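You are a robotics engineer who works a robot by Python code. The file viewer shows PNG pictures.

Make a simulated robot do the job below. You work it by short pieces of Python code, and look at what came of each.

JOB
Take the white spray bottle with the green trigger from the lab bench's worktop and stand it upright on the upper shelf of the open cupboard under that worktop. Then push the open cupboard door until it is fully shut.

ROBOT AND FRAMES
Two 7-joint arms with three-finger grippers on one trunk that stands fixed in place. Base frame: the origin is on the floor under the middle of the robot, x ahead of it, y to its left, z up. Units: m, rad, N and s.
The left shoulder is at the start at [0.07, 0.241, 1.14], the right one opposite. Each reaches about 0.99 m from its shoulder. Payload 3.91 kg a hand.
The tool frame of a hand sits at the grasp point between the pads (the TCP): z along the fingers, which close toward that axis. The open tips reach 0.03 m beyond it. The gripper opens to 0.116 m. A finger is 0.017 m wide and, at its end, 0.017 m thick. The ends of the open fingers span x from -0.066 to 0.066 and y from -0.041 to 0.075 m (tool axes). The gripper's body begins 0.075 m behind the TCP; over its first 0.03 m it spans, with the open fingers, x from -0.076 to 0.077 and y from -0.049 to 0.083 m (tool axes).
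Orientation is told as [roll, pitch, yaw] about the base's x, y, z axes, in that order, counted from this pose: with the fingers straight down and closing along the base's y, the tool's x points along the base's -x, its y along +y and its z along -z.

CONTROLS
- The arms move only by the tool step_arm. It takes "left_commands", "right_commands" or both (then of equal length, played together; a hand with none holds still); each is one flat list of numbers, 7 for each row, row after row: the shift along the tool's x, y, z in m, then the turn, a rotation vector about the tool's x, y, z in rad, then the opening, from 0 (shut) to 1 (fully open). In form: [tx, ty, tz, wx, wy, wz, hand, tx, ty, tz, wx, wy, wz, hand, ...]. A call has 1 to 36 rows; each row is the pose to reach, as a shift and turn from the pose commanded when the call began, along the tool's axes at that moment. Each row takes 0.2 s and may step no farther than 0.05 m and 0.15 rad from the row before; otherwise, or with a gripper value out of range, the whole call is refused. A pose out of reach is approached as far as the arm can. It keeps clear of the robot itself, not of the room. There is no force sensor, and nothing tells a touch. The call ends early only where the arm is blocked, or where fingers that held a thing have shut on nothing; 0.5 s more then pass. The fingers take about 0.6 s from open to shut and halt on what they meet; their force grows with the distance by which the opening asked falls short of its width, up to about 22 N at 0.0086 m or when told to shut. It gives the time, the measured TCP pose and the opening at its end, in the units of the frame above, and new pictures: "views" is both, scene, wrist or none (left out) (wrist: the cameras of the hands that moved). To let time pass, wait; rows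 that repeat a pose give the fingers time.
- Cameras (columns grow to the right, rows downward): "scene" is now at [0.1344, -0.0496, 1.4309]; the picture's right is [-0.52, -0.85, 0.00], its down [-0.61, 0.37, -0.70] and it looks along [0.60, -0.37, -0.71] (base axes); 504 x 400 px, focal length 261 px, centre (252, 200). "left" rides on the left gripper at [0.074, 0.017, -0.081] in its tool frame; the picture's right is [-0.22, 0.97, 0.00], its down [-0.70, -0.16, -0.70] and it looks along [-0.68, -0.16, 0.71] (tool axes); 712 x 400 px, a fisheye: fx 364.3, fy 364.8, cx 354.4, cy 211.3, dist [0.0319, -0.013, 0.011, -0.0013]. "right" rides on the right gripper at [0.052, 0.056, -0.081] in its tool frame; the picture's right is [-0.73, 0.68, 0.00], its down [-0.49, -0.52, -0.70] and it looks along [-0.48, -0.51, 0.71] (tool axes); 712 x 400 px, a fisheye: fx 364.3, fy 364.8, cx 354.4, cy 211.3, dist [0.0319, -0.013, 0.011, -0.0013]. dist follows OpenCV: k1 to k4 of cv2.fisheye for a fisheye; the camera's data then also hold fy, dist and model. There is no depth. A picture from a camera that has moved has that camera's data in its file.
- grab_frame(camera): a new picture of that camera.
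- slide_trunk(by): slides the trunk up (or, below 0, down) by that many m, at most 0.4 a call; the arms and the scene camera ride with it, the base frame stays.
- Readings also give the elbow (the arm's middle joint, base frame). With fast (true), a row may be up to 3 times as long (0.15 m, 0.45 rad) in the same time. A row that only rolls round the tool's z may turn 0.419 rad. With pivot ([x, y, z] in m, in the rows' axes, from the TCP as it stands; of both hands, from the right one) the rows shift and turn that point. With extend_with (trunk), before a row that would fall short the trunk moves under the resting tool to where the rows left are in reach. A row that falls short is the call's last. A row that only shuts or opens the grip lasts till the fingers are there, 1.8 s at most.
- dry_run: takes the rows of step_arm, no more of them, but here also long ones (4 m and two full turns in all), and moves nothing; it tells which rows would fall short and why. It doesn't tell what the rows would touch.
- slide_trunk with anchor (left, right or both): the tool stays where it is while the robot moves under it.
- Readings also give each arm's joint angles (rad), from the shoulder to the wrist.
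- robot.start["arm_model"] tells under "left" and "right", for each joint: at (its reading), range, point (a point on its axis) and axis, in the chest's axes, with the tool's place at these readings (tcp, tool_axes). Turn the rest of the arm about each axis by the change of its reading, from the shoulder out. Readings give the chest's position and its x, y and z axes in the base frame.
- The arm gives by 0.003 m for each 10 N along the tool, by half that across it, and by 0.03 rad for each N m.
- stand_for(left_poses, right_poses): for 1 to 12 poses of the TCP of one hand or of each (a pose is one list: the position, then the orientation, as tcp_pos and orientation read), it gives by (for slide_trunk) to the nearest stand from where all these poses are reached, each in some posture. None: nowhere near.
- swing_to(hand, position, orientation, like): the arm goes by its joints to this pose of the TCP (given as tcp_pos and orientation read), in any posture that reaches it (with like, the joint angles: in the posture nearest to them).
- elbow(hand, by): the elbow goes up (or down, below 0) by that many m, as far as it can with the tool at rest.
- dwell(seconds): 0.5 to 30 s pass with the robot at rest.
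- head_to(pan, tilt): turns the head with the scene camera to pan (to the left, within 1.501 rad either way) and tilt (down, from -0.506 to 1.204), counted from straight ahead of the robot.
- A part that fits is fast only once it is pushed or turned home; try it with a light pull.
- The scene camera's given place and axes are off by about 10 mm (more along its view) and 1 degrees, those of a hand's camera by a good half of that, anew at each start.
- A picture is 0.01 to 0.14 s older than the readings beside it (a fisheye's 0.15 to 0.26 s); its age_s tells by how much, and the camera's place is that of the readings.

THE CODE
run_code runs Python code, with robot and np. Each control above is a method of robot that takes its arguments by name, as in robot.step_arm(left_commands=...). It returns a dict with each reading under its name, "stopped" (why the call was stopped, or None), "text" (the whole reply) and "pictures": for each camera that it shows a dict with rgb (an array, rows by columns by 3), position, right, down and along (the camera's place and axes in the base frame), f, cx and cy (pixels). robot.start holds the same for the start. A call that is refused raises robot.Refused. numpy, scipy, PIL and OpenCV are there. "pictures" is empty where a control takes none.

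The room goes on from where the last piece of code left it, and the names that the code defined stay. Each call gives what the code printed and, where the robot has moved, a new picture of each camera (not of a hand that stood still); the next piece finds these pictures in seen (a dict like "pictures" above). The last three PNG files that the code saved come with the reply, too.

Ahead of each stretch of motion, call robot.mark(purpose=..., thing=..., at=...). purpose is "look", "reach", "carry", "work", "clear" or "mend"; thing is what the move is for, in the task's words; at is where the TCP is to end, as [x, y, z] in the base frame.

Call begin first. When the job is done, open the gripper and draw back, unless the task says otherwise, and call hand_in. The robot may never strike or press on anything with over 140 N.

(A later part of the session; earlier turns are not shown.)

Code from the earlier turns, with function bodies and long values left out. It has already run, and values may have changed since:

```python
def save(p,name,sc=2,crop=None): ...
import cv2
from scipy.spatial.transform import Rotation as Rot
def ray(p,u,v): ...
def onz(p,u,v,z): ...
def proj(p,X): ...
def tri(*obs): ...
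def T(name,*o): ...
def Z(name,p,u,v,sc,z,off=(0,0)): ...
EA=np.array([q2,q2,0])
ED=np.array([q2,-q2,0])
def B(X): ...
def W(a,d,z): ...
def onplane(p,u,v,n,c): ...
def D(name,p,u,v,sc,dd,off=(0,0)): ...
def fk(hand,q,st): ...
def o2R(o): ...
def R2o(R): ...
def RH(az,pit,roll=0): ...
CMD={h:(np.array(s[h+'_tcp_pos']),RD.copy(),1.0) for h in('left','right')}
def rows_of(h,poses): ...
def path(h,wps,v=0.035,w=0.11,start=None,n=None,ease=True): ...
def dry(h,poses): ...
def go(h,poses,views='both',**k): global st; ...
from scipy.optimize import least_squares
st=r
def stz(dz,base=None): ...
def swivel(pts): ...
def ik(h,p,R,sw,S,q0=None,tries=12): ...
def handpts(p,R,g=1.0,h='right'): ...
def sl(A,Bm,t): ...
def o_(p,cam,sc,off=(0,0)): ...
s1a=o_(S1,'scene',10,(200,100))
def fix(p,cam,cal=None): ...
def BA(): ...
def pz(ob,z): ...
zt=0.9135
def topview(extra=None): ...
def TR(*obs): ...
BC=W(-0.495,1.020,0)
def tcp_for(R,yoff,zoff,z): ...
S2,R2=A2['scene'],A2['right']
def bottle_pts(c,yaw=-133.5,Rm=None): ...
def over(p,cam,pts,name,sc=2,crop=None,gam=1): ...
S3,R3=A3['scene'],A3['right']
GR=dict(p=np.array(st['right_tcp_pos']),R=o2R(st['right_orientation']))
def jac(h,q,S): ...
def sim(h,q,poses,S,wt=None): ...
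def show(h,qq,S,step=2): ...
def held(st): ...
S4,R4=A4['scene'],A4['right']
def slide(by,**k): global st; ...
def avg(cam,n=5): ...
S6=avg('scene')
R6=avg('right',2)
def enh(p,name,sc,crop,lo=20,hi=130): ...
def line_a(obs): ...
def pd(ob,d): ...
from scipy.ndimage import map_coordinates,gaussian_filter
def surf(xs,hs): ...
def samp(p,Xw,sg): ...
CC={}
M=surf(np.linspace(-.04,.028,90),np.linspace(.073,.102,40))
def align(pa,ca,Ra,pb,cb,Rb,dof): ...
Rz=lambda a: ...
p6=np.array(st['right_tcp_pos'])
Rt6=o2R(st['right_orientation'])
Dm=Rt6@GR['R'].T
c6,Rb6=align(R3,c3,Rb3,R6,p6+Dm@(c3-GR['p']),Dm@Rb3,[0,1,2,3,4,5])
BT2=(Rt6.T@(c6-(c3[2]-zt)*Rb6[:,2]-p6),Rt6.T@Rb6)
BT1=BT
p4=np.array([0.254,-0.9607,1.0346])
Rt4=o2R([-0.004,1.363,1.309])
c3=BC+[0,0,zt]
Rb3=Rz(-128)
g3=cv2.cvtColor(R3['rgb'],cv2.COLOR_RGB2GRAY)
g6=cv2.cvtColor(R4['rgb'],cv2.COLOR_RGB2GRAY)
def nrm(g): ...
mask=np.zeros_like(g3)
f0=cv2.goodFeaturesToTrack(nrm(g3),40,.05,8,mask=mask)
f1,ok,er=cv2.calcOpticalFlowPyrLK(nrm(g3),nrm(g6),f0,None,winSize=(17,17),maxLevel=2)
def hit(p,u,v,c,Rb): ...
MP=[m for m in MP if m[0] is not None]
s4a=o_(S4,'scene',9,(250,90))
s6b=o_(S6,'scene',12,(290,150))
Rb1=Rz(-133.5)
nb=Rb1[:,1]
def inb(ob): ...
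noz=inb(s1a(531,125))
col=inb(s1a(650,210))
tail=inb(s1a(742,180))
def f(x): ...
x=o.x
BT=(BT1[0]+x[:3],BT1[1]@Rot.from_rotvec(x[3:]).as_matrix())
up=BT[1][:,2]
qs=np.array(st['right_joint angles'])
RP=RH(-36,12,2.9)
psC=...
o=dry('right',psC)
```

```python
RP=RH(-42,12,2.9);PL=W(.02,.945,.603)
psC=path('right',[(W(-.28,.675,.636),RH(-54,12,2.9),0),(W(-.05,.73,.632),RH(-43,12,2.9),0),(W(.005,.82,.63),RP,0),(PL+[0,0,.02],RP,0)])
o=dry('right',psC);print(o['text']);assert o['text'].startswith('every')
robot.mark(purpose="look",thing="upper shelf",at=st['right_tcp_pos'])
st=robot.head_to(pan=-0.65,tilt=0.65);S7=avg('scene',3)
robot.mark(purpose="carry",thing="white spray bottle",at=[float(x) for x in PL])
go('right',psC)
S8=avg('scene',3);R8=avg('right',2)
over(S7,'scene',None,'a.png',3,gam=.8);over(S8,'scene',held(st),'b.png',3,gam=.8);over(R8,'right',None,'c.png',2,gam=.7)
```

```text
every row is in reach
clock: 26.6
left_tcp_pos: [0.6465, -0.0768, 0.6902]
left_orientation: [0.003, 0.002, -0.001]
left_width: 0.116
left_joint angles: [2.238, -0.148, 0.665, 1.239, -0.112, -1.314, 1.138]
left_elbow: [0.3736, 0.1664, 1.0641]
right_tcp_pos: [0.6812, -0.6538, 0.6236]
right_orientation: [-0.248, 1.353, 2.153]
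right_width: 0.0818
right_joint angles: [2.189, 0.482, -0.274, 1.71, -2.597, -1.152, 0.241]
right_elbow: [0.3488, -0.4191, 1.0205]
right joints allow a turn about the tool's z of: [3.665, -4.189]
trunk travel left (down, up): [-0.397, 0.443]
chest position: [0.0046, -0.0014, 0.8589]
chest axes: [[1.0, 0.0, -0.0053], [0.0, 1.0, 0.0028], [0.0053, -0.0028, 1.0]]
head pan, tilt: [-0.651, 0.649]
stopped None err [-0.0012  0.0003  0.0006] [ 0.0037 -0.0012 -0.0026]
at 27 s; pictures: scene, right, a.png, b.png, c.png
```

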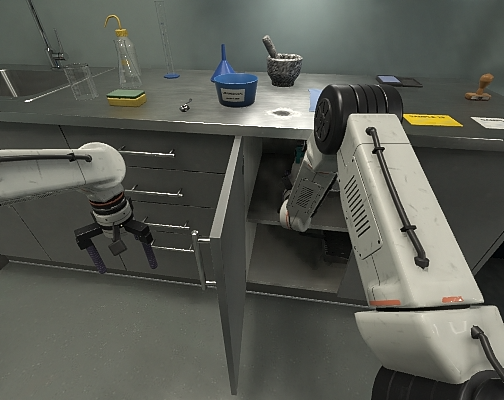

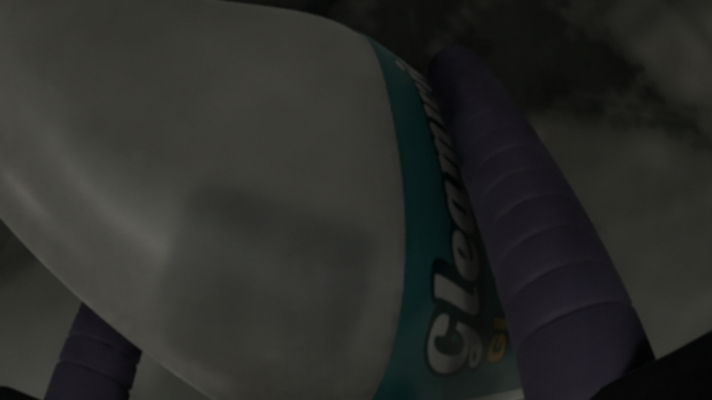

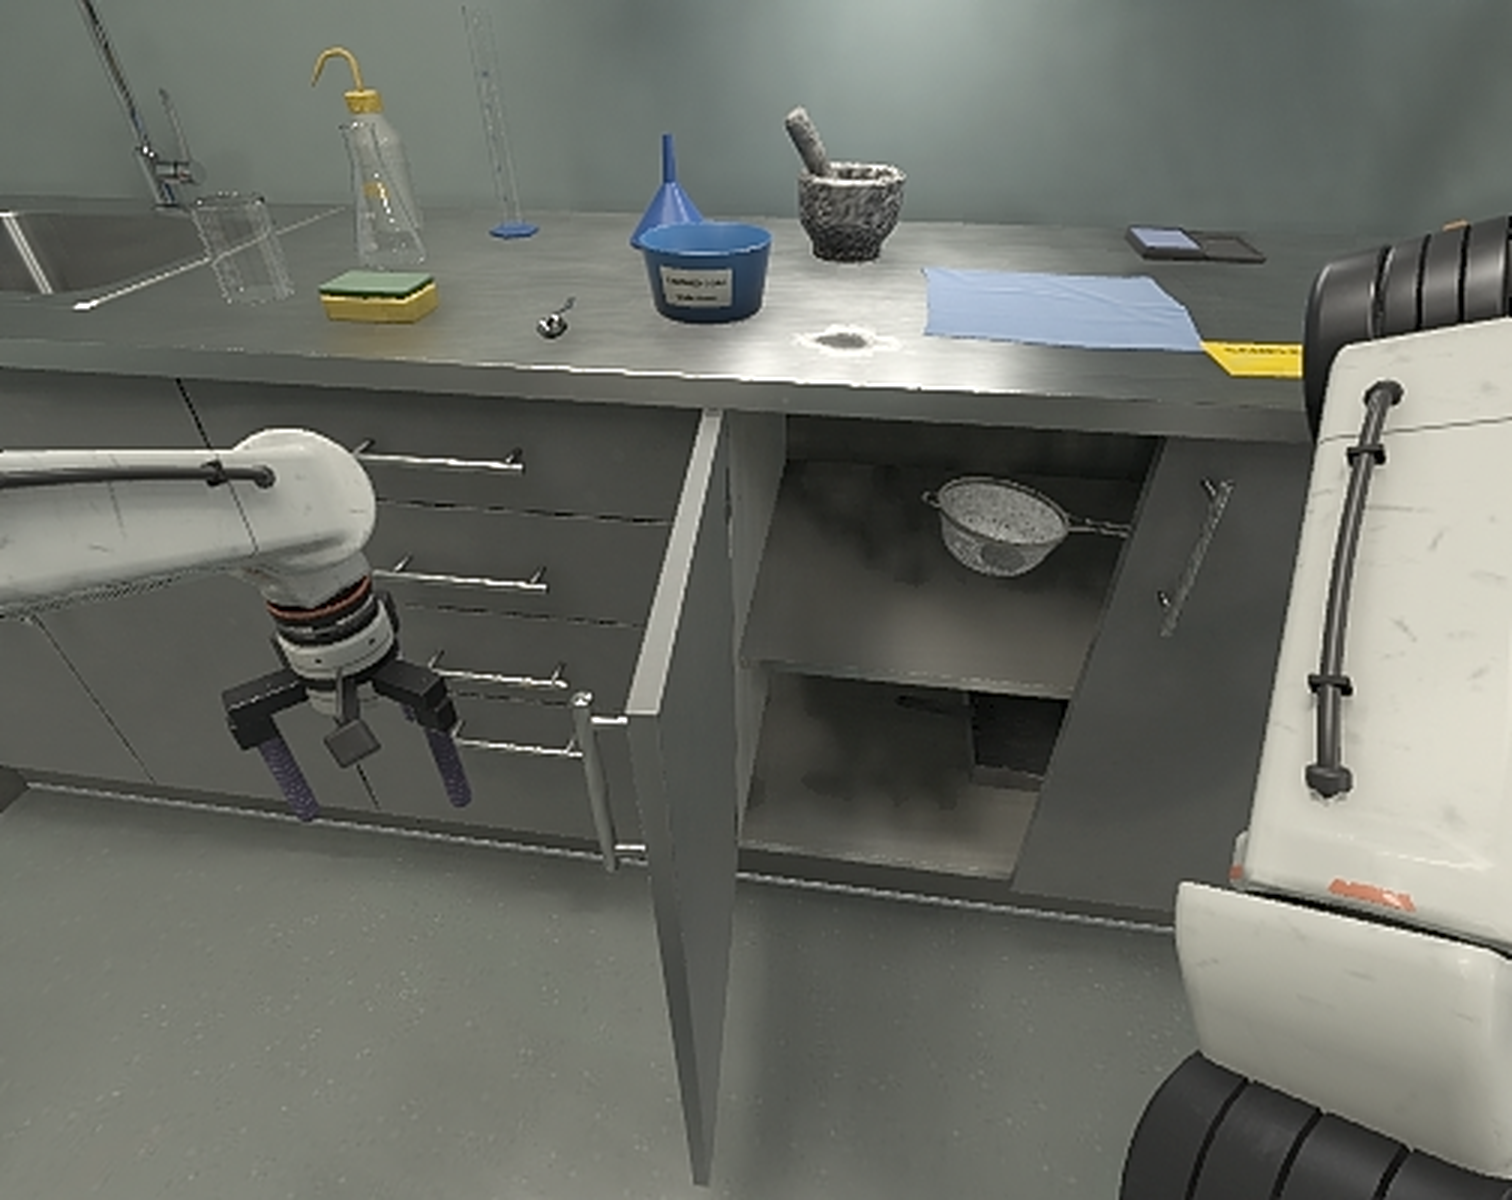

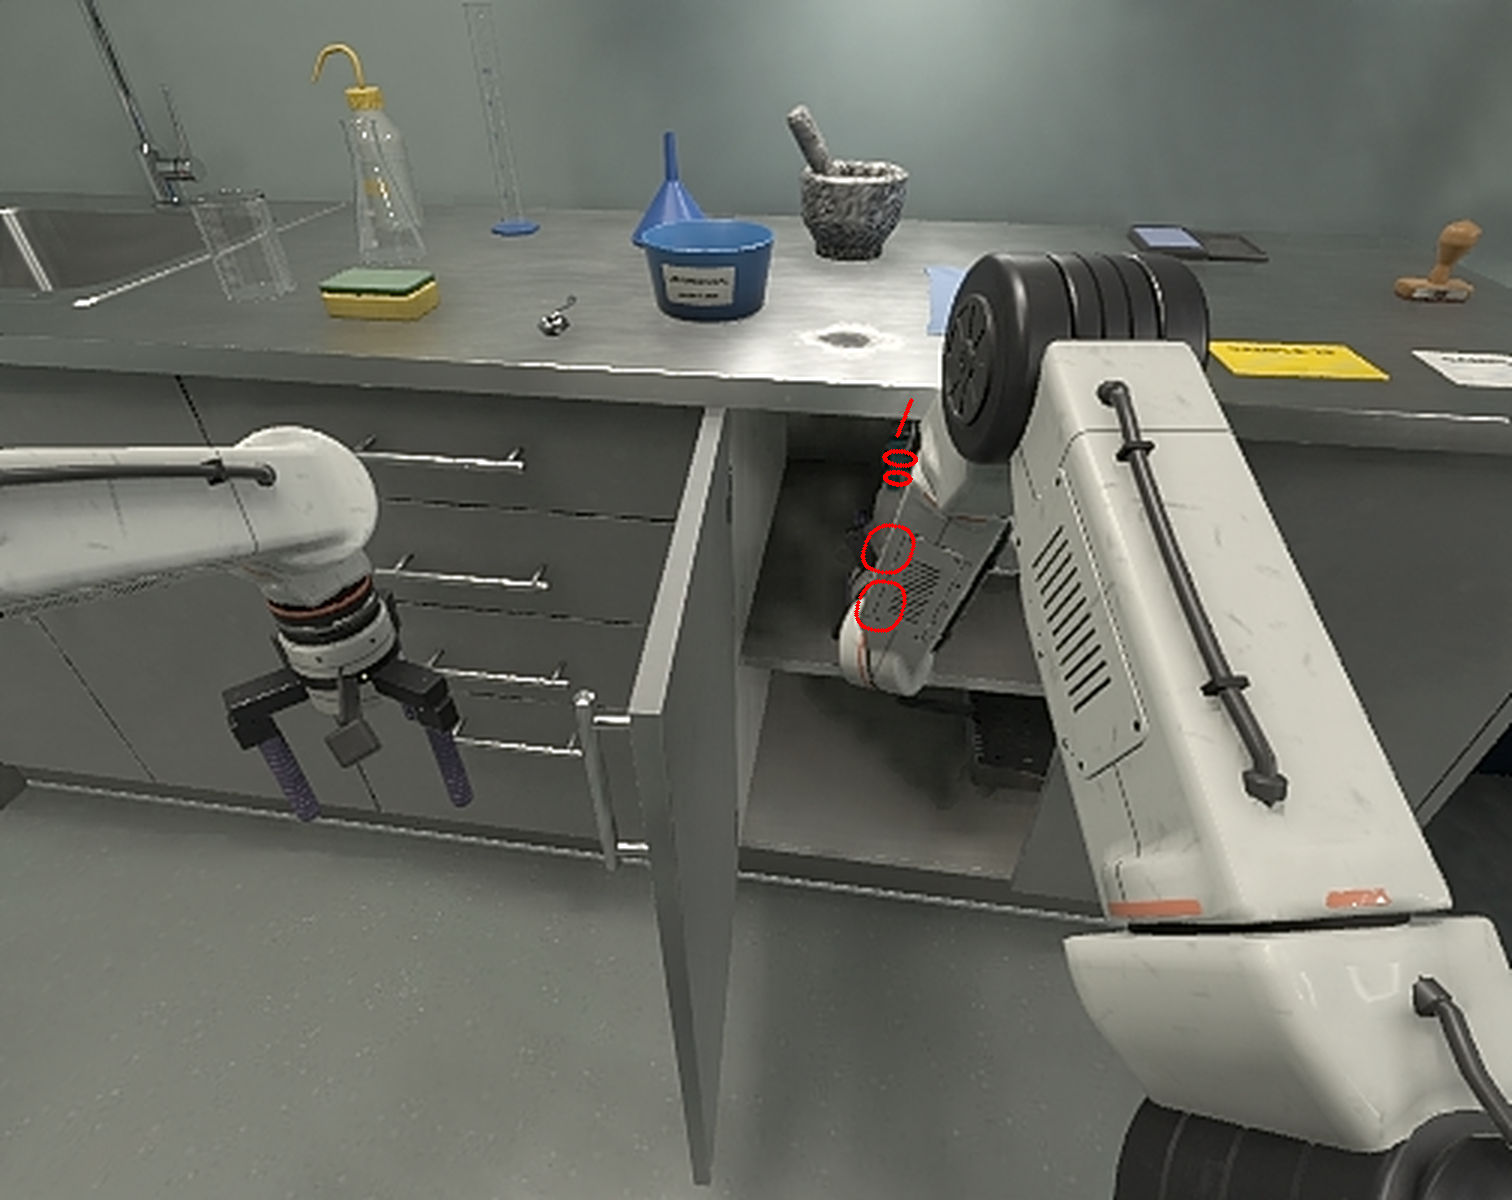

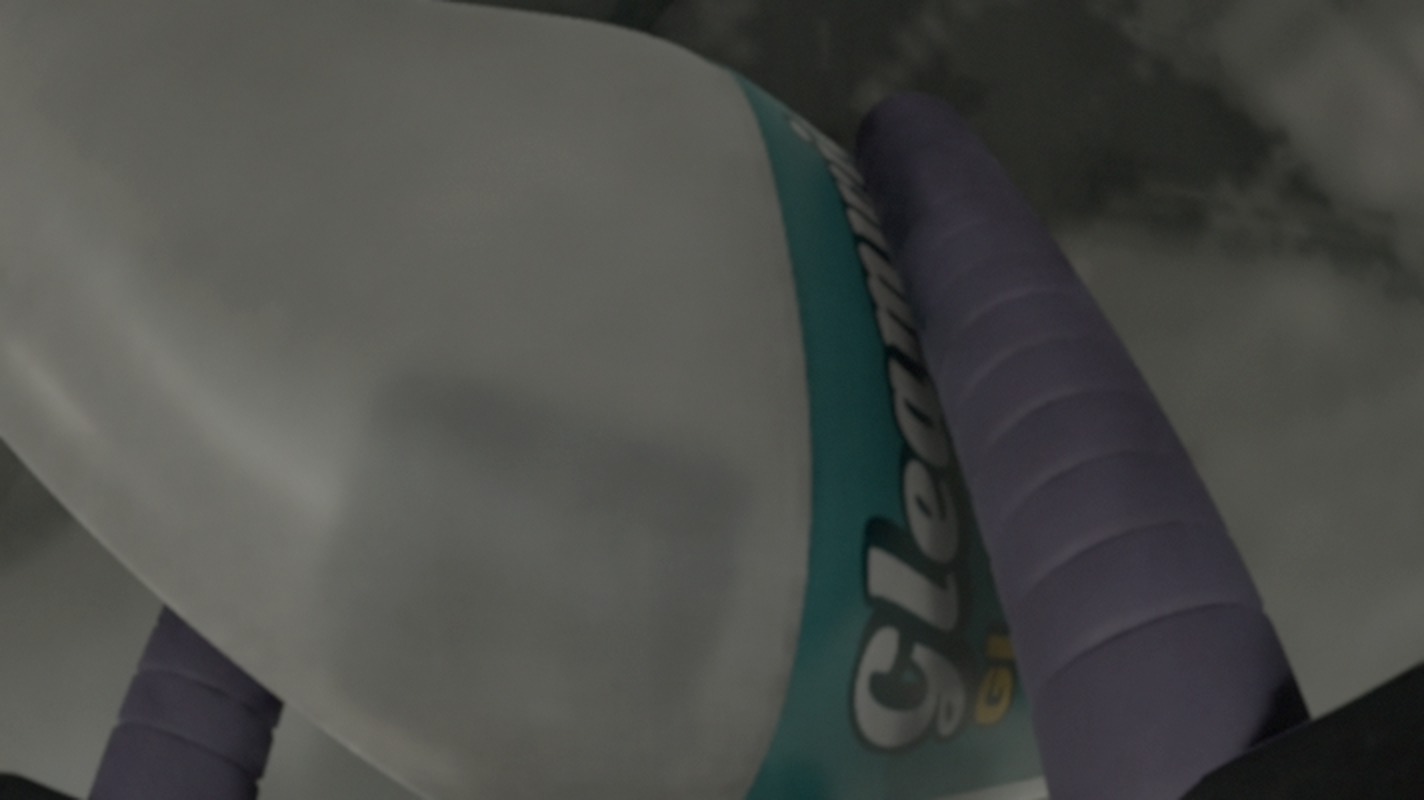

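```python
def flow(pa,pb):
    a=nrm(cv2.cvtColor(pa['rgb'],cv2.COLOR_RGB2GRAY));b=nrm(cv2.cvtColor(pb['rgb'],cv2.COLOR_RGB2GRAY))
    m=np.zeros_like(a);cv2.fillPoly(m,[np.array([[425,150],[450,150],[478,260],[480,375],[425,380]])],255)
    f0=cv2.goodFeaturesToTrack(a,30,.05,8,mask=m);f1,ok,er=cv2.calcOpticalFlowPyrLK(a,b,f0,None,winSize=(19,19),maxLevel=2)
    return np.median((f1-f0)[:,0],0)
print('flow',flow(R6,R8),'stamp',pz(o_(S8,'scene',3)(1398,292),.917))
go('right',[(PL+[0,0,dz],RP,0) for dz in(.014,.008,.003,0,-.002)])
R9=avg('right',3);print('flow',flow(R8,R9))
```

```text
flow [0.0805 0.0574] stamp [-0.5024  1.097   0.917 ]
clock: 27.8
left_tcp_pos: [0.6471, -0.0776, 0.6909]
left_orientation: [0.003, 0.002, -0.001]
left_width: 0.116
left_joint angles: [2.238, -0.148, 0.665, 1.237, -0.112, -1.314, 1.138]
left_elbow: [0.3672, 0.1644, 1.0646]
right_tcp_pos: [0.6814, -0.6546, 0.6056]
right_orientation: [-0.246, 1.349, 2.153]
right_width: 0.0818
right_joint angles: [2.14, 0.504, -0.244, 1.677, -2.599, -1.166, 0.243]
right_elbow: [0.3573, -0.4267, 1.0052]
right joints allow a turn about the tool's z of: [3.665, -4.189]
trunk travel left (down, up): [-0.397, 0.443]
chest position: [0.0029, -0.0025, 0.8589]
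chest axes: [[1.0, 0.0, -0.0043], [0.0, 1.0, 0.002], [0.0043, -0.002, 1.0]]
head pan, tilt: [-0.651, 0.649]
stopped None err [-0.001  -0.0005  0.0046] [ 0.0068  0.0014 -0.0045]
flow [-0.0187 -0.069 ]
at 28 s; pictures: scene, right
```

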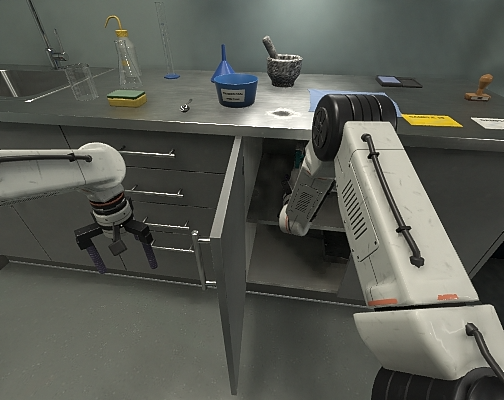

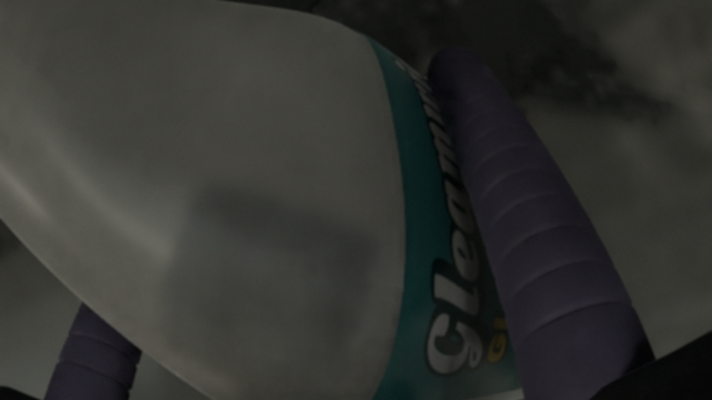

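```python
OUT=W(-.35,.67,.64)
robot.mark(purpose="clear",thing="white spray bottle",at=[float(x) for x in OUT])
yh=RH(-42,0)[:,1];fh=RH(-42,0)[:,2]
go('right',[(PL+[0,0,.002],RP,.68),(PL+[0,0,.003]-.001*yh,RP,.77),(PL+[0,0,.006]-.0025*yh,RP,.88),(PL+[0,0,.010]-.004*yh,RP,1)])
R10=avg('right',3);print('flow',flow(R9,R10))
p9=np.array([0.6814,-0.6546,0.6056]);Rt9=o2R([-0.246,1.349,2.153]);BP=bottle_pts(p9+Rt9@BT[0],Rm=Rt9@BT[1])
over(R10,'right',BP,'a.png',2,gam=.7);over(st['pictures']['scene'],'scene',BP,'b.png',8,(240,120,360,240),gam=.6)
```

```text
clock: 29.0
left_tcp_pos: [0.6472, -0.0777, 0.6906]
left_orientation: [0.003, 0.002, -0.001]
left_width: 0.116
left_joint angles: [2.236, -0.148, 0.665, 1.236, -0.112, -1.314, 1.138]
left_elbow: [0.3672, 0.1644, 1.0646]
right_tcp_pos: [0.684, -0.6498, 0.6144]
right_orientation: [-0.226, 1.352, 2.174]
right_width: 0.1157
right_joint angles: [2.159, 0.49, -0.251, 1.689, -2.588, -1.159, 0.23]
right_elbow: [0.3574, -0.4218, 1.0116]
right joints allow a turn about the tool's z of: [3.665, -4.189]
trunk travel left (down, up): [-0.397, 0.443]
chest position: [0.003, -0.0025, 0.8587]
chest axes: [[1.0, 0.0, -0.0045], [0.0, 1.0, 0.0019], [0.0045, -0.0019, 1.0]]
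head pan, tilt: [-0.651, 0.649]
stopped None err [-0.001   0.0013  0.0014] [ 0.0019  0.0033 -0.0031]
flow [ 1.8288 -0.2603]
at 29 s; pictures: scene, right, a.png, b.png
```

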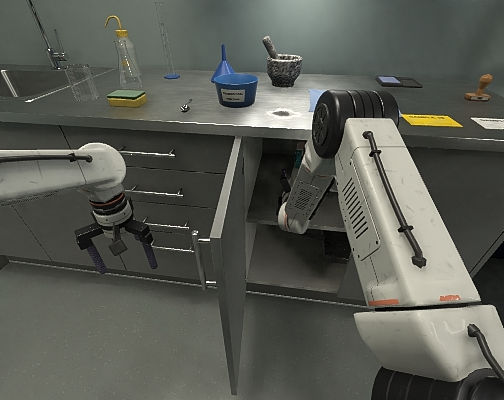

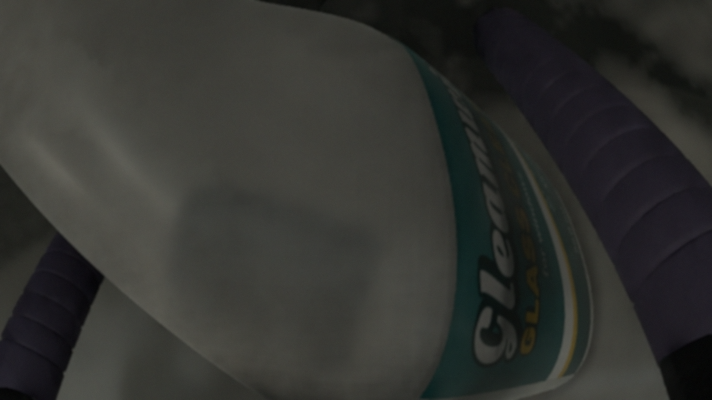

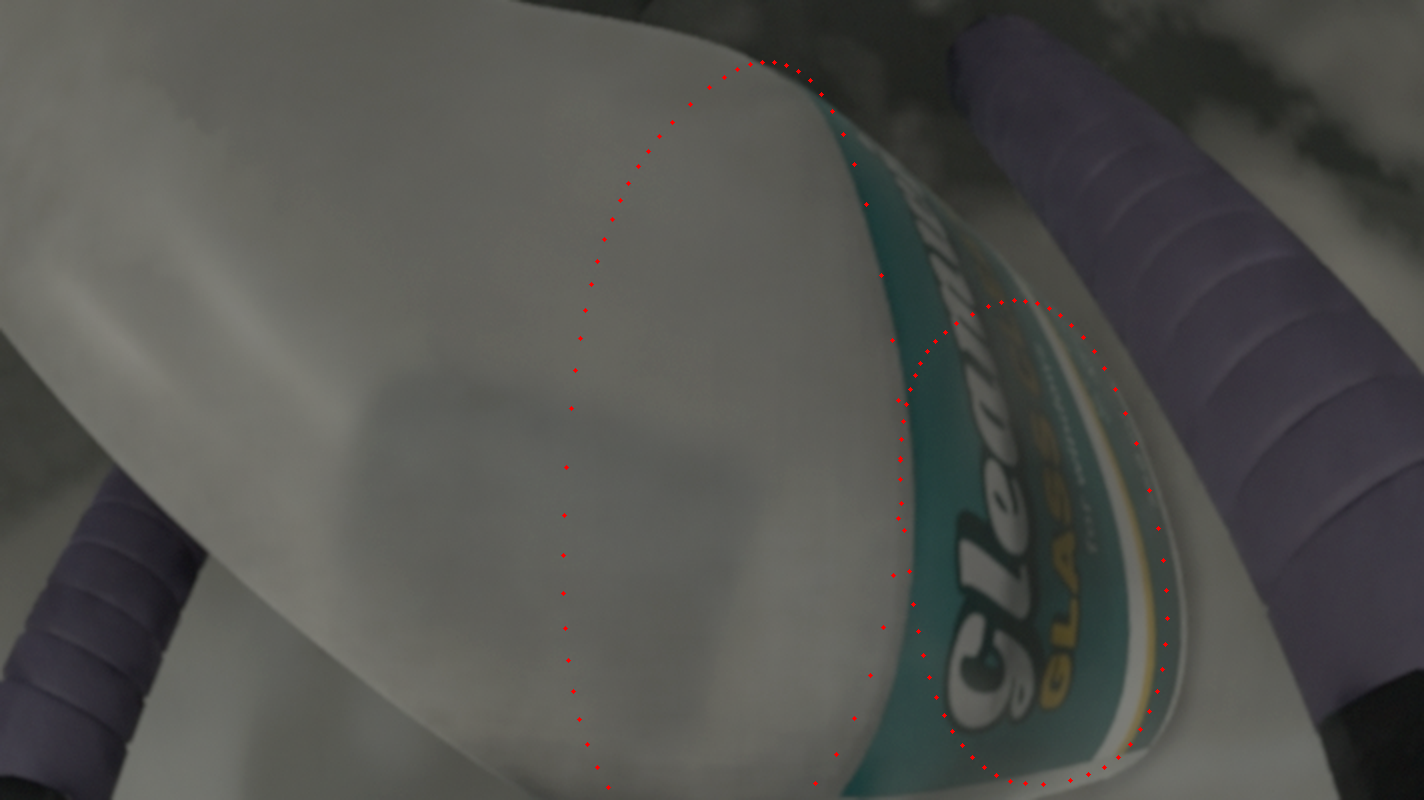

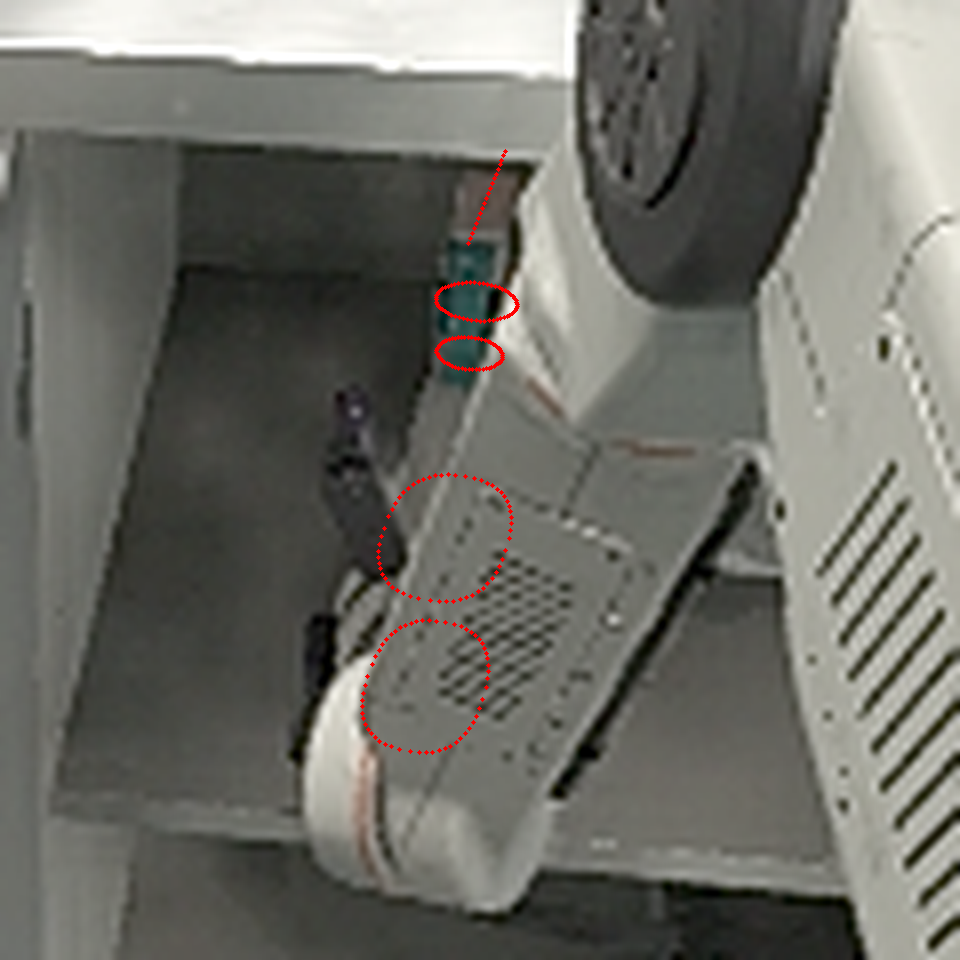

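```python
HG=np.array([.196,.813]);GL=.12
def doorpose(th,gap=0,rad=.235,z=.765):
    k=th/85;R=RH(-60-54*k,8+12*k,15*k);t=np.radians(th)
    u=W(-np.cos(t),-np.sin(t),0);n=W(np.sin(t),-np.cos(t),0)
    rr=.0085+.058*GL;T_=np.array([[rr*np.cos(a),rr*np.sin(a),0] for a in np.radians([90,210,330])])@R.T
    c=W(*HG,z)+rad*u+n*(gap+.0085-(T_@n).min())
    return (c-.0215*R[:,2],R,GL)
p0=CMD['right'][0];OUT=W(-.38,.67,.64)
psR=path('right',[(p0-.06*fh+[0,0,.008],RP,1),(p0-.125*fh+[0,0,.016],RP,1),(W(-.05,.73,.635),RH(-43,12,2),1),(W(-.24,.68,.64),RH(-52,12,0),1),(OUT,RH(-62,12,0),1)])
psL=path('left',[doorpose(85,.035)],n=len(psR))
qR=sim('right',st['right_joint angles'],psR,st);show('right',qR,st,3)
pts=fk('right',qR[-1],st)[2];print([(round(np.linalg.norm(B(q)[:2]-HG),3),round(q[2],2)) for q in np.linspace(pts[3],pts[5],5)],np.linalg.norm(np.array([B(q)[:2] for q in handpts(*psR[-1])])-HG,axis=1).min())
for p,R,g in psR[:8]: print(((p-p0)@yh).round(4),((p-p0)@fh).round(3),end=' | ')
qL=sim('left',st['left_joint angles'],psL,st);print();show('left',qL,st,3)
for p,R,g in psL[::2]:
    H=np.array([B(q) for q in handpts(p,R,g,'left')]);print(H[H[:,0].argmin()].round(3),end=' ')
push=[doorpose(t) for t in np.linspace(85,0,15)]
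print();show('left',sim('left',qL[-1],push,st),st,3)
print(len(psR),robot.dry_run(left_commands=rows_of('left',psL+push),right_commands=rows_of('right',psR+[psR[-1]]*15))['text'])
```

```text
[0.02 0.93 0.61] [ 2.16  0.49 -0.24  1.71 -2.58 -1.18  0.23] sw 3 elb [-0.05  0.55  1.01]
[0.02 0.84 0.63] [ 2.28  0.47 -0.24  2.01 -2.48 -1.43  0.3 ] sw 7 elb [-0.06  0.53  1.05]
[-0.03  0.76  0.63] [ 2.38  0.51 -0.32  2.29 -2.44 -1.69  0.43] sw 8 elb [-0.09  0.52  1.07]
[-0.1   0.7   0.64] [ 2.45  0.58 -0.5   2.46 -2.47 -1.89  0.57] sw 5 elb [-0.13  0.52  1.07]
[-0.21  0.68  0.64] [ 2.48  0.62 -0.8   2.49 -2.62 -1.93  0.74] sw -9 elb [-0.15  0.52  1.07]
[-0.31  0.67  0.64] [ 2.45  0.67 -1.02  2.43 -2.7  -1.93  0.89] sw -20 elb [-0.17  0.53  1.06]
[-0.38  0.67  0.64] [ 2.41  0.71 -1.14  2.35 -2.75 -1.87  0.99] sw -27 elb [-0.18  0.54  1.05]
[-0.38  0.67  0.64] [ 2.41  0.71 -1.14  2.35 -2.75 -1.87  0.99] sw -27 elb [-0.18  0.54  1.05]
[(np.float64(0.466), np.float64(1.05)), (np.float64(0.505), np.float64(0.96)), (np.float64(0.544), np.float64(0.87)), (np.float64(0.583), np.float64(0.78)), (np.float64(0.622), np.float64(0.69))] 0.5507738493522075
0.0 -0.012 | -0.0 -0.035 | -0.0004 -0.069 | -0.0036 -0.104 | 0.0041 -0.133 | 0.0208 -0.162 | 0.0407 -0.191 | 0.0618 -0.217 | 
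[0.4  0.51 0.69] [ 2.21 -0.15  0.67  1.2  -0.09 -1.34  1.14] sw -25 elb [0.38 0.15 1.06]
[0.37 0.52 0.71] [ 2.15 -0.12  0.72  1.12  0.08 -1.44  1.23] sw -30 elb [0.4  0.15 1.04]
[0.35 0.53 0.72] [ 2.1  -0.08  0.78  1.06  0.24 -1.5   1.33] sw -36 elb [0.41 0.15 1.02]
[0.32 0.54 0.73] [ 2.05 -0.04  0.84  1.06  0.37 -1.48  1.41] sw -41 elb [0.43 0.14 1.01]
[0.29 0.55 0.75] [ 2.    0.01  0.9   1.11  0.48 -1.39  1.45] sw -46 elb [0.45 0.14 1.  ]
[0.26 0.56 0.76] [ 1.96  0.07  0.96  1.19  0.57 -1.25  1.45] sw -51 elb [0.46 0.13 0.98]
[0.24 0.57 0.77] [ 1.92  0.11  1.01  1.26  0.64 -1.12  1.42] sw -55 elb [0.48 0.12 0.97]
[0.24 0.57 0.77] [ 1.92  0.11  1.01  1.26  0.64 -1.12  1.42] sw -55 elb [0.48 0.12 0.97]
[0.32  0.493 0.769] [0.312 0.507 0.681] [0.296 0.52  0.7  ] [0.282 0.533 0.717] [0.268 0.545 0.732] [0.256 0.556 0.746] [0.243 0.565 0.759] [0.231 0.574 0.77 ] [0.217 0.582 0.779] [0.209 0.555 0.756] 
[0.21 0.57 0.77] [ 1.93  0.07  1.02  1.3   0.63 -1.04  1.39] sw -54 elb [0.47 0.13 0.97]
[0.13 0.58 0.77] [ 1.94  0.06  1.1   1.52  0.67 -0.55  1.22] sw -57 elb [0.46 0.13 0.98]
[0.06 0.61 0.77] [ 1.8  -0.02  1.28  1.56  0.67 -0.09  1.01] sw -69 elb [0.45 0.16 0.93]
[0.01 0.67 0.77] [ 1.55 -0.18  1.49  1.44  0.44  0.32  0.9 ] sw -88 elb [0.4  0.2  0.85]
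[-0.01  0.73  0.77] [ 1.39 -0.4   1.6   1.17  0.15  0.51  0.96] sw -100 elb [0.32 0.23 0.8 ]
[0.11 0.79 0.75] [ 1.4  -0.4   1.57  0.96 -0.03  0.57  1.18] sw -98 elb [0.32 0.23 0.8 ]
19 left hand would fall short: row 33, 34 (row 33: joint 2 at its end (1 is at the shoulder); short by 0.025 m and 0.07 rad; no clear posture reaches the last pose from here; with extend_with the robot looks for a place from which the rows are in reach)
at 29 s; pictures: scene
```

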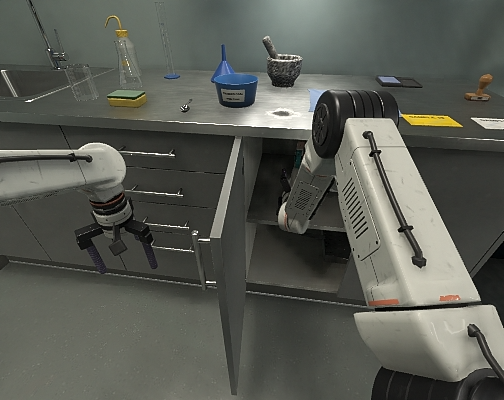

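```python
def doorpose(th,gap=0,rad=.16,z=.765,az0=-80,az1=-105,p0=8,p1=20):
    k=th/85;R=RH(az0+(az1-az0)*k,p0+(p1-p0)*k,15*k);t=np.radians(th)
    u=W(-np.cos(t),-np.sin(t),0);n=W(np.sin(t),-np.cos(t),0)
    rr=.0085+.058*GL;T_=np.array([[rr*np.cos(a),rr*np.sin(a),0] for a in np.radians([90,210,330])])@R.T
    c=W(*HG,z)+rad*u+n*(gap+.0085-(T_@n).min())
    return (c-.0215*R[:,2],R,GL)
for az0 in(-65,-75,-85):
  for rad in(.12,.14,.16,.18):
    k=dict(rad=rad,az0=az0)
    a=path('left',[doorpose(85,.035,**k)],n=12);b=[doorpose(t,**k) for t in np.linspace(85,0,15)]+[doorpose(0,-.012,**k)]
    q=sim('left',st['left_joint angles'],a+b,st)[-1]
    print(az0,rad,q.round(2),dry('left',a+b)['text'][:130])
```

```text
-65 0.12 [ 1.44 -0.39  1.57  0.93  0.35  0.24  0.99] left hand would fall short: row 22, 23, 24, 25, 26, 27, 28 (row 22: the arm would meet the other arm; short by 0.007 m and 0.035 r
-65 0.14 [ 1.43 -0.4   1.58  0.91  0.31  0.27  1.  ] left hand would fall short: row 21, 22, 23, 24, 25, 26, 27, 28 (row 21: the arm would meet the other arm; short by 0.01 m and 0.03
-65 0.16 [ 1.43 -0.4   1.57  0.9   0.26  0.29  1.05] left hand would fall short: row 21, 22, 23, 24, 25, 26, 27, 28 (row 21: the arm would meet the other arm; short by 0.017 m and 0.0
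-65 0.18 [ 1.43 -0.4   1.57  0.9   0.21  0.32  1.08] left hand would fall short: row 21, 22, 23, 24, 25, 26, 27, 28 (row 21: the arm would meet the other arm; short by 0.019 m and 0.0
-75 0.12 [ 1.61 -0.4   1.3   0.81  0.62 -0.13  1.22] left hand would fall short: row 23, 24, 25, 26, 27, 28 (row 23: the arm would meet the other arm; short by 0.013 m and 0.052 rad; 
-75 0.14 [ 1.59 -0.4   1.33  0.81  0.56 -0.1   1.24] left hand would fall short: row 21, 22, 23, 24, 25, 26, 27, 28 (row 21: the arm would meet the other arm; short by 0.005 m and 0.0
-75 0.16 [ 1.58 -0.4   1.35  0.81  0.55 -0.06  1.22] left hand would fall short: row 21, 22, 23, 24, 25, 26, 27, 28 (row 21: the arm would meet the other arm; short by 0.013 m and 0.0
-75 0.18 [ 1.57 -0.4   1.36  0.81  0.61 -0.03  1.12] left hand would fall short: row 21, 22, 23, 24, 25, 26, 27, 28 (row 21: the arm would meet the other arm; short by 0.014 m and 0.0
-85 0.12 [ 1.51 -0.4   1.46  0.6   0.03 -0.49  1.77] left hand would fall short: row 23, 24, 25, 26, 27, 28 (row 23: the arm would meet the other arm; short by 0.005 m and 0.017 rad; 
-85 0.14 [ 1.49 -0.4   1.5   0.61 -0.08 -0.46  1.82] left hand would fall short: row 22, 23, 24, 25, 26, 27, 28 (row 22: the arm would meet the other arm; short by 0.013 m and 0.035 r
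-85 0.16 [ 1.47 -0.4   1.53  0.63 -0.17 -0.42  1.86] left hand would fall short: row 21, 22, 23, 24, 25, 26, 27, 28 (row 21: the arm would meet the other arm; short by 0.006 m and 0.0
-85 0.18 [ 1.46 -0.4   1.55  0.64 -0.25 -0.39  1.9 ] left hand would fall short: row 21, 22, 23, 24, 25, 26, 27, 28 (row 21: the arm would meet the other arm; short by 0.008 m and 0.0
at 29 s; pictures: scene
```

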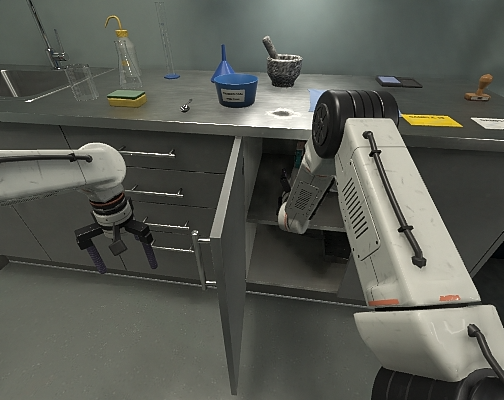

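```python
def dry2(Lp,Rp):
    Rp=Rp+[Rp[-1]]*(len(Lp)-len(Rp));return robot.dry_run(left_commands=rows_of('left',Lp),right_commands=rows_of('right',Rp))
for az0 in(-65,-75,-85):
  for rad in(.12,.14,.16,.18,.20,.22):
    k=dict(rad=rad,az0=az0)
    a=path('left',[doorpose(85,.035,**k)],n=19);b=[doorpose(t,**k) for t in np.linspace(85,0,15)]+[doorpose(0,-.012,**k)]
    q=sim('left',st['left_joint angles'],a+b,st)[-1]
    print(az0,rad,np.linalg.norm(fk('left',q,st)[0]-b[-1][0]).round(3),dry2(a+b,psR)['text'][:170])
```

```text
-65 0.12 0.0 every row is in reach
-65 0.14 0.02 left hand would fall short: row 35 (row 35: joint 2 at its end (1 is at the shoulder); short by 0.003 m and 0.0 rad; no clear posture reaches the last pose from here; wit
-65 0.16 0.05 left hand would fall short: row 35 (row 35: joint 2 at its end (1 is at the shoulder); short by 0.014 m and 0.0 rad; no clear posture reaches the last pose from here; wit
-65 0.18 0.08 left hand would fall short: row 34, 35 (row 34: joint 2 at its end (1 is at the shoulder); short by 0.013 m and 0.035 rad; no clear posture reaches the last pose from her
-65 0.2 0.108 left hand would fall short: row 34, 35 (row 34: joint 2 at its end (1 is at the shoulder); short by 0.024 m and 0.07 rad; no clear posture reaches the last pose from here
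-65 0.22 0.136 left hand would fall short: row 33, 34, 35 (row 33: joint 2 at its end (1 is at the shoulder); short by 0.013 m and 0.035 rad; no clear posture reaches the last pose from
-75 0.12 0.009 every row is in reach
-75 0.14 0.033 every row is in reach
-75 0.16 0.057 left hand would fall short: row 35 (row 35: joint 2 at its end (1 is at the shoulder); short by 0.013 m and 0.0 rad; no clear posture reaches the last pose from here; wit
-75 0.18 0.081 left hand would fall short: row 34, 35 (row 34: joint 2 at its end (1 is at the shoulder); short by 0.01 m and 0.017 rad; no clear posture reaches the last pose from here
-75 0.2 0.104 left hand would fall short: row 34, 35 (row 34: joint 2 at its end (1 is at the shoulder); short by 0.021 m and 0.052 rad; no clear posture reaches the last pose from her
-75 0.22 0.125 left hand would fall short: row 33, 34, 35 (row 33: joint 2 at its end (1 is at the shoulder); short by 0.009 m and 0.017 rad; no clear posture reaches the last pose from
-85 0.12 0.052 left hand would fall short: row 35 (row 35: joint 2 at its end (1 is at the shoulder); short by 0.01 m and 0.0 rad; no clear posture reaches the last pose from here; with
-85 0.14 0.068 left hand would fall short: row 34, 35 (row 34: joint 2 at its end (1 is at the shoulder); short by 0.004 m and 0.0 rad; no clear posture reaches the last pose from here;
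-85 0.16 0.086 left hand would fall short: row 34, 35 (row 34: joint 2 at its end (1 is at the shoulder); short by 0.012 m and 0.035 rad; no clear posture reaches the last pose from her
-85 0.18 0.105 left hand would fall short: row 33, 34, 35 (row 33: joint 2 at its end (1 is at the shoulder); short by 0.005 m and 0.017 rad; no clear posture reaches the last pose from
-85 0.2 0.124 left hand would fall short: row 33, 34, 35 (row 33: joint 2 at its end (1 is at the shoulder); short by 0.008 m and 0.017 rad; no clear posture reaches the last pose from
-85 0.22 0.145 left hand would fall short: row 33, 34, 35 (row 33: joint 2 at its end (1 is at the shoulder); short by 0.02 m and 0.035 rad; no clear posture reaches the last pose from
at 29 s; pictures: scene
```

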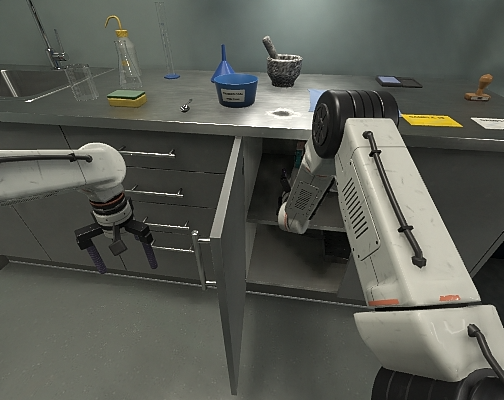

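```python
K=dict(rad=.135,az0=-72,az1=-105)
psL=path('left',[doorpose(85,.03,**K)],n=len(psR))
b=[doorpose(t,**K) for t in np.linspace(85,0,15)]+[doorpose(0,-.012,**K)]
o=dry2(psL+b,psR);print(o['text']);assert o['text'].startswith('every')
robot.mark(purpose="clear",thing="white spray bottle",at=[float(x) for x in OUT])
st=robot.step_arm(left_commands=rows_of('left',psL),right_commands=rows_of('right',psR),views='both')
CMD['left']=psL[-1];CMD['right']=psR[-1]
print(st['text'],st['stopped'],[np.array(st[h+'_tcp_pos'])-CMD[h][0] for h in CMD])
S11=avg('scene');L11=avg('left',2);R11=avg('right',2)
over(S11,'scene',None,'a.png',3,gam=.7);over(S11,'scene',BP,'b.png',8,(240,120,400,240),gam=.6)
```

```text
every row is in reach
clock: 34.2
left_tcp_pos: [0.6407, -0.2942, 0.7747]
left_orientation: [-0.617, 1.139, 0.645]
left_width: 0.013
left_joint angles: [1.847, -0.082, 1.009, 0.951, 0.644, -1.072, 1.504]
left_elbow: [0.4278, 0.181, 0.9406]
right_tcp_pos: [0.2033, -0.7418, 0.6405]
right_orientation: [-0.008, 1.358, 2.053]
right_width: 0.1157
right_joint angles: [2.424, 0.714, -1.161, 2.36, -2.758, -1.89, 0.998]
right_elbow: [0.2518, -0.5072, 1.0467]
left joints allow a turn about the tool's z of: [5.236, -1.571]
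right joints allow a turn about the tool's z of: [2.094, -6.283]
trunk travel left (down, up): [-0.397, 0.443]
chest position: [0.0031, -0.0021, 0.8597]
chest axes: [[1.0, 0.0, -0.0034], [0.0, 1.0, 0.0024], [0.0034, -0.0024, 1.0]]
head pan, tilt: [-0.651, 0.649] None [array([-0.0026,  0.0024,  0.0023]), array([-0.0018,  0.0007,  0.0005])]
at 34 s; pictures: scene, right, left, a.png, b.png
```

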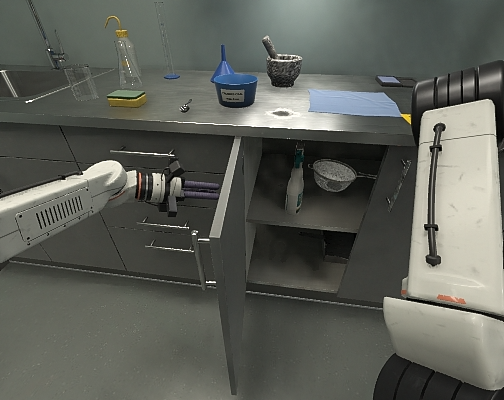

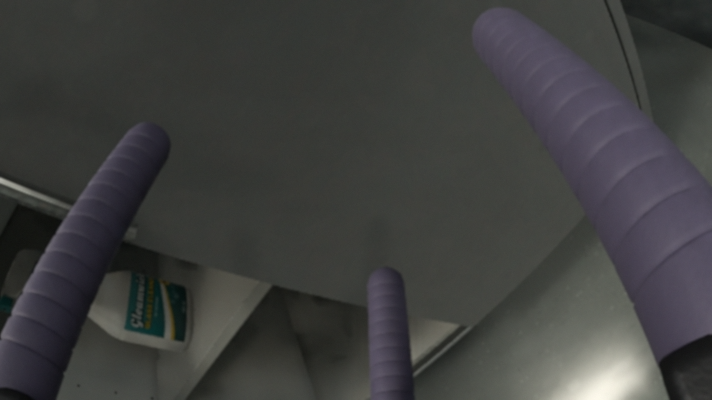

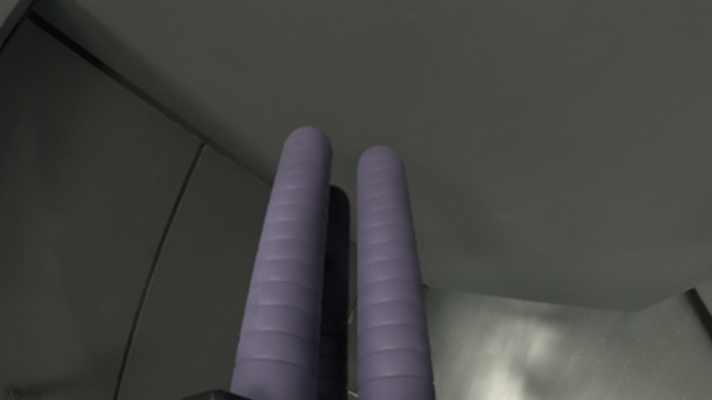

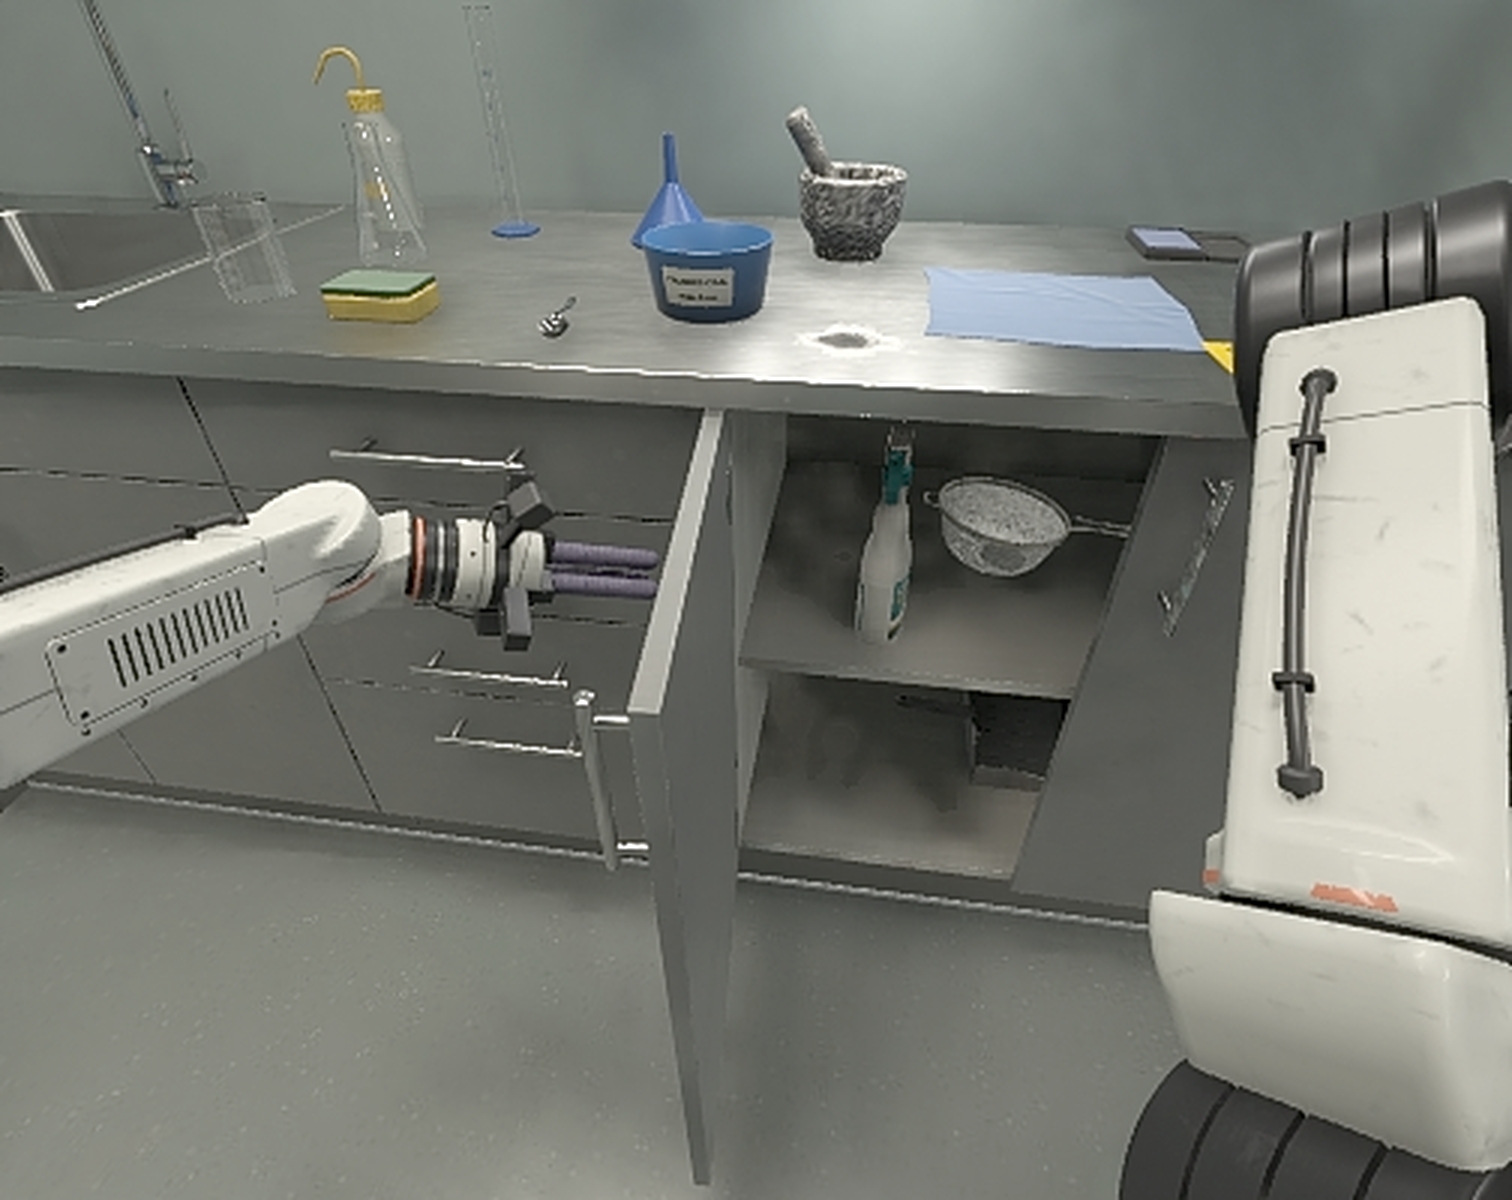

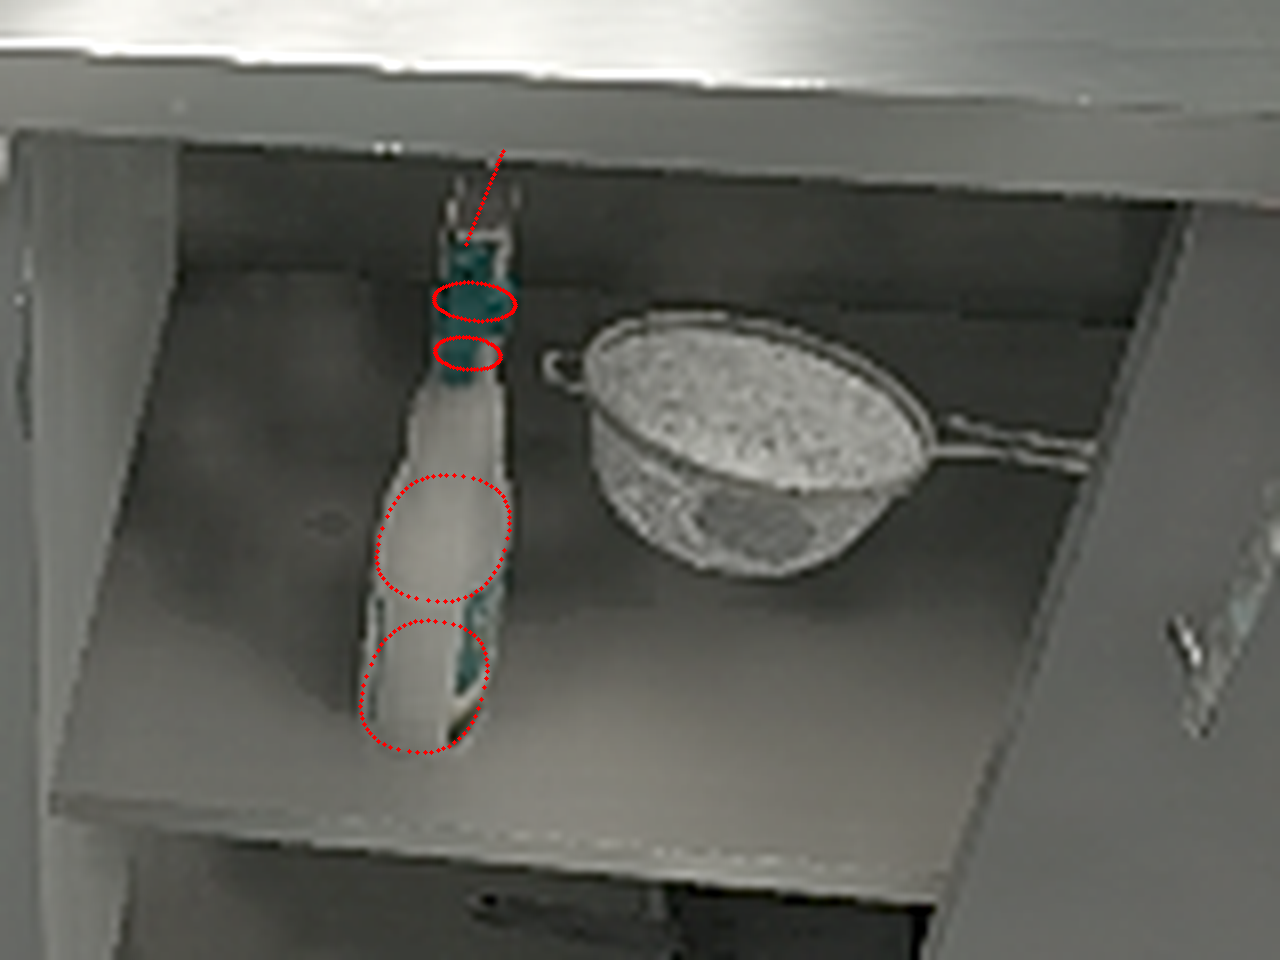

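```python
ths=[83]+list(np.linspace(79,14,14))+[10.5,7.5,5.5,4.5]
ps=[doorpose(85,.02,**K),doorpose(85,.008,**K),doorpose(85,0.001,**K)]+[doorpose(t,**K) for t in ths]
o=dry('left',ps+[doorpose(0,-.01,**K)]);print(o['text']);assert o['text'].startswith('every')
robot.mark(purpose="work",thing="cupboard door",at=[float(x) for x in doorpose(0,**K)[0]])
go('left',ps)
S12=avg('scene');L12=avg('left',2);R12=avg('right',3)
over(S12,'scene',None,'a.png',3,gam=.7);over(R12,'right',None,'b.png',2,gam=.7);over(L12,'left',None,'c.png',2,gam=.7)
```

```text
every row is in reach
clock: 38.9
left_tcp_pos: [0.5949, -0.4936, 0.77]
left_orientation: [-0.073, 1.417, 1.776]
left_width: 0.013
left_joint angles: [1.562, -0.323, 1.429, 1.021, 0.557, 0.063, 1.04]
left_elbow: [0.4106, 0.0905, 0.851]
right_tcp_pos: [0.2038, -0.7416, 0.6404]
right_orientation: [-0.008, 1.358, 2.053]
right_width: 0.1157
right_joint angles: [2.426, 0.71, -1.159, 2.361, -2.758, -1.89, 0.998]
right_elbow: [0.2517, -0.5024, 1.0488]
left joints allow a turn about the tool's z of: [6.283, -2.443]
trunk travel left (down, up): [-0.397, 0.443]
chest position: [0.0015, -0.0031, 0.8579]
chest axes: [[1.0, 0.0, -0.0032], [0.0, 1.0, 0.0032], [0.0032, -0.0032, 1.0]]
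head pan, tilt: [-0.651, 0.649]
stopped None err [-0.0012 -0.0003  0.0018] [ 0.0019  0.0032 -0.0042]
at 39 s; pictures: scene, left, a.png, b.png, c.png
```

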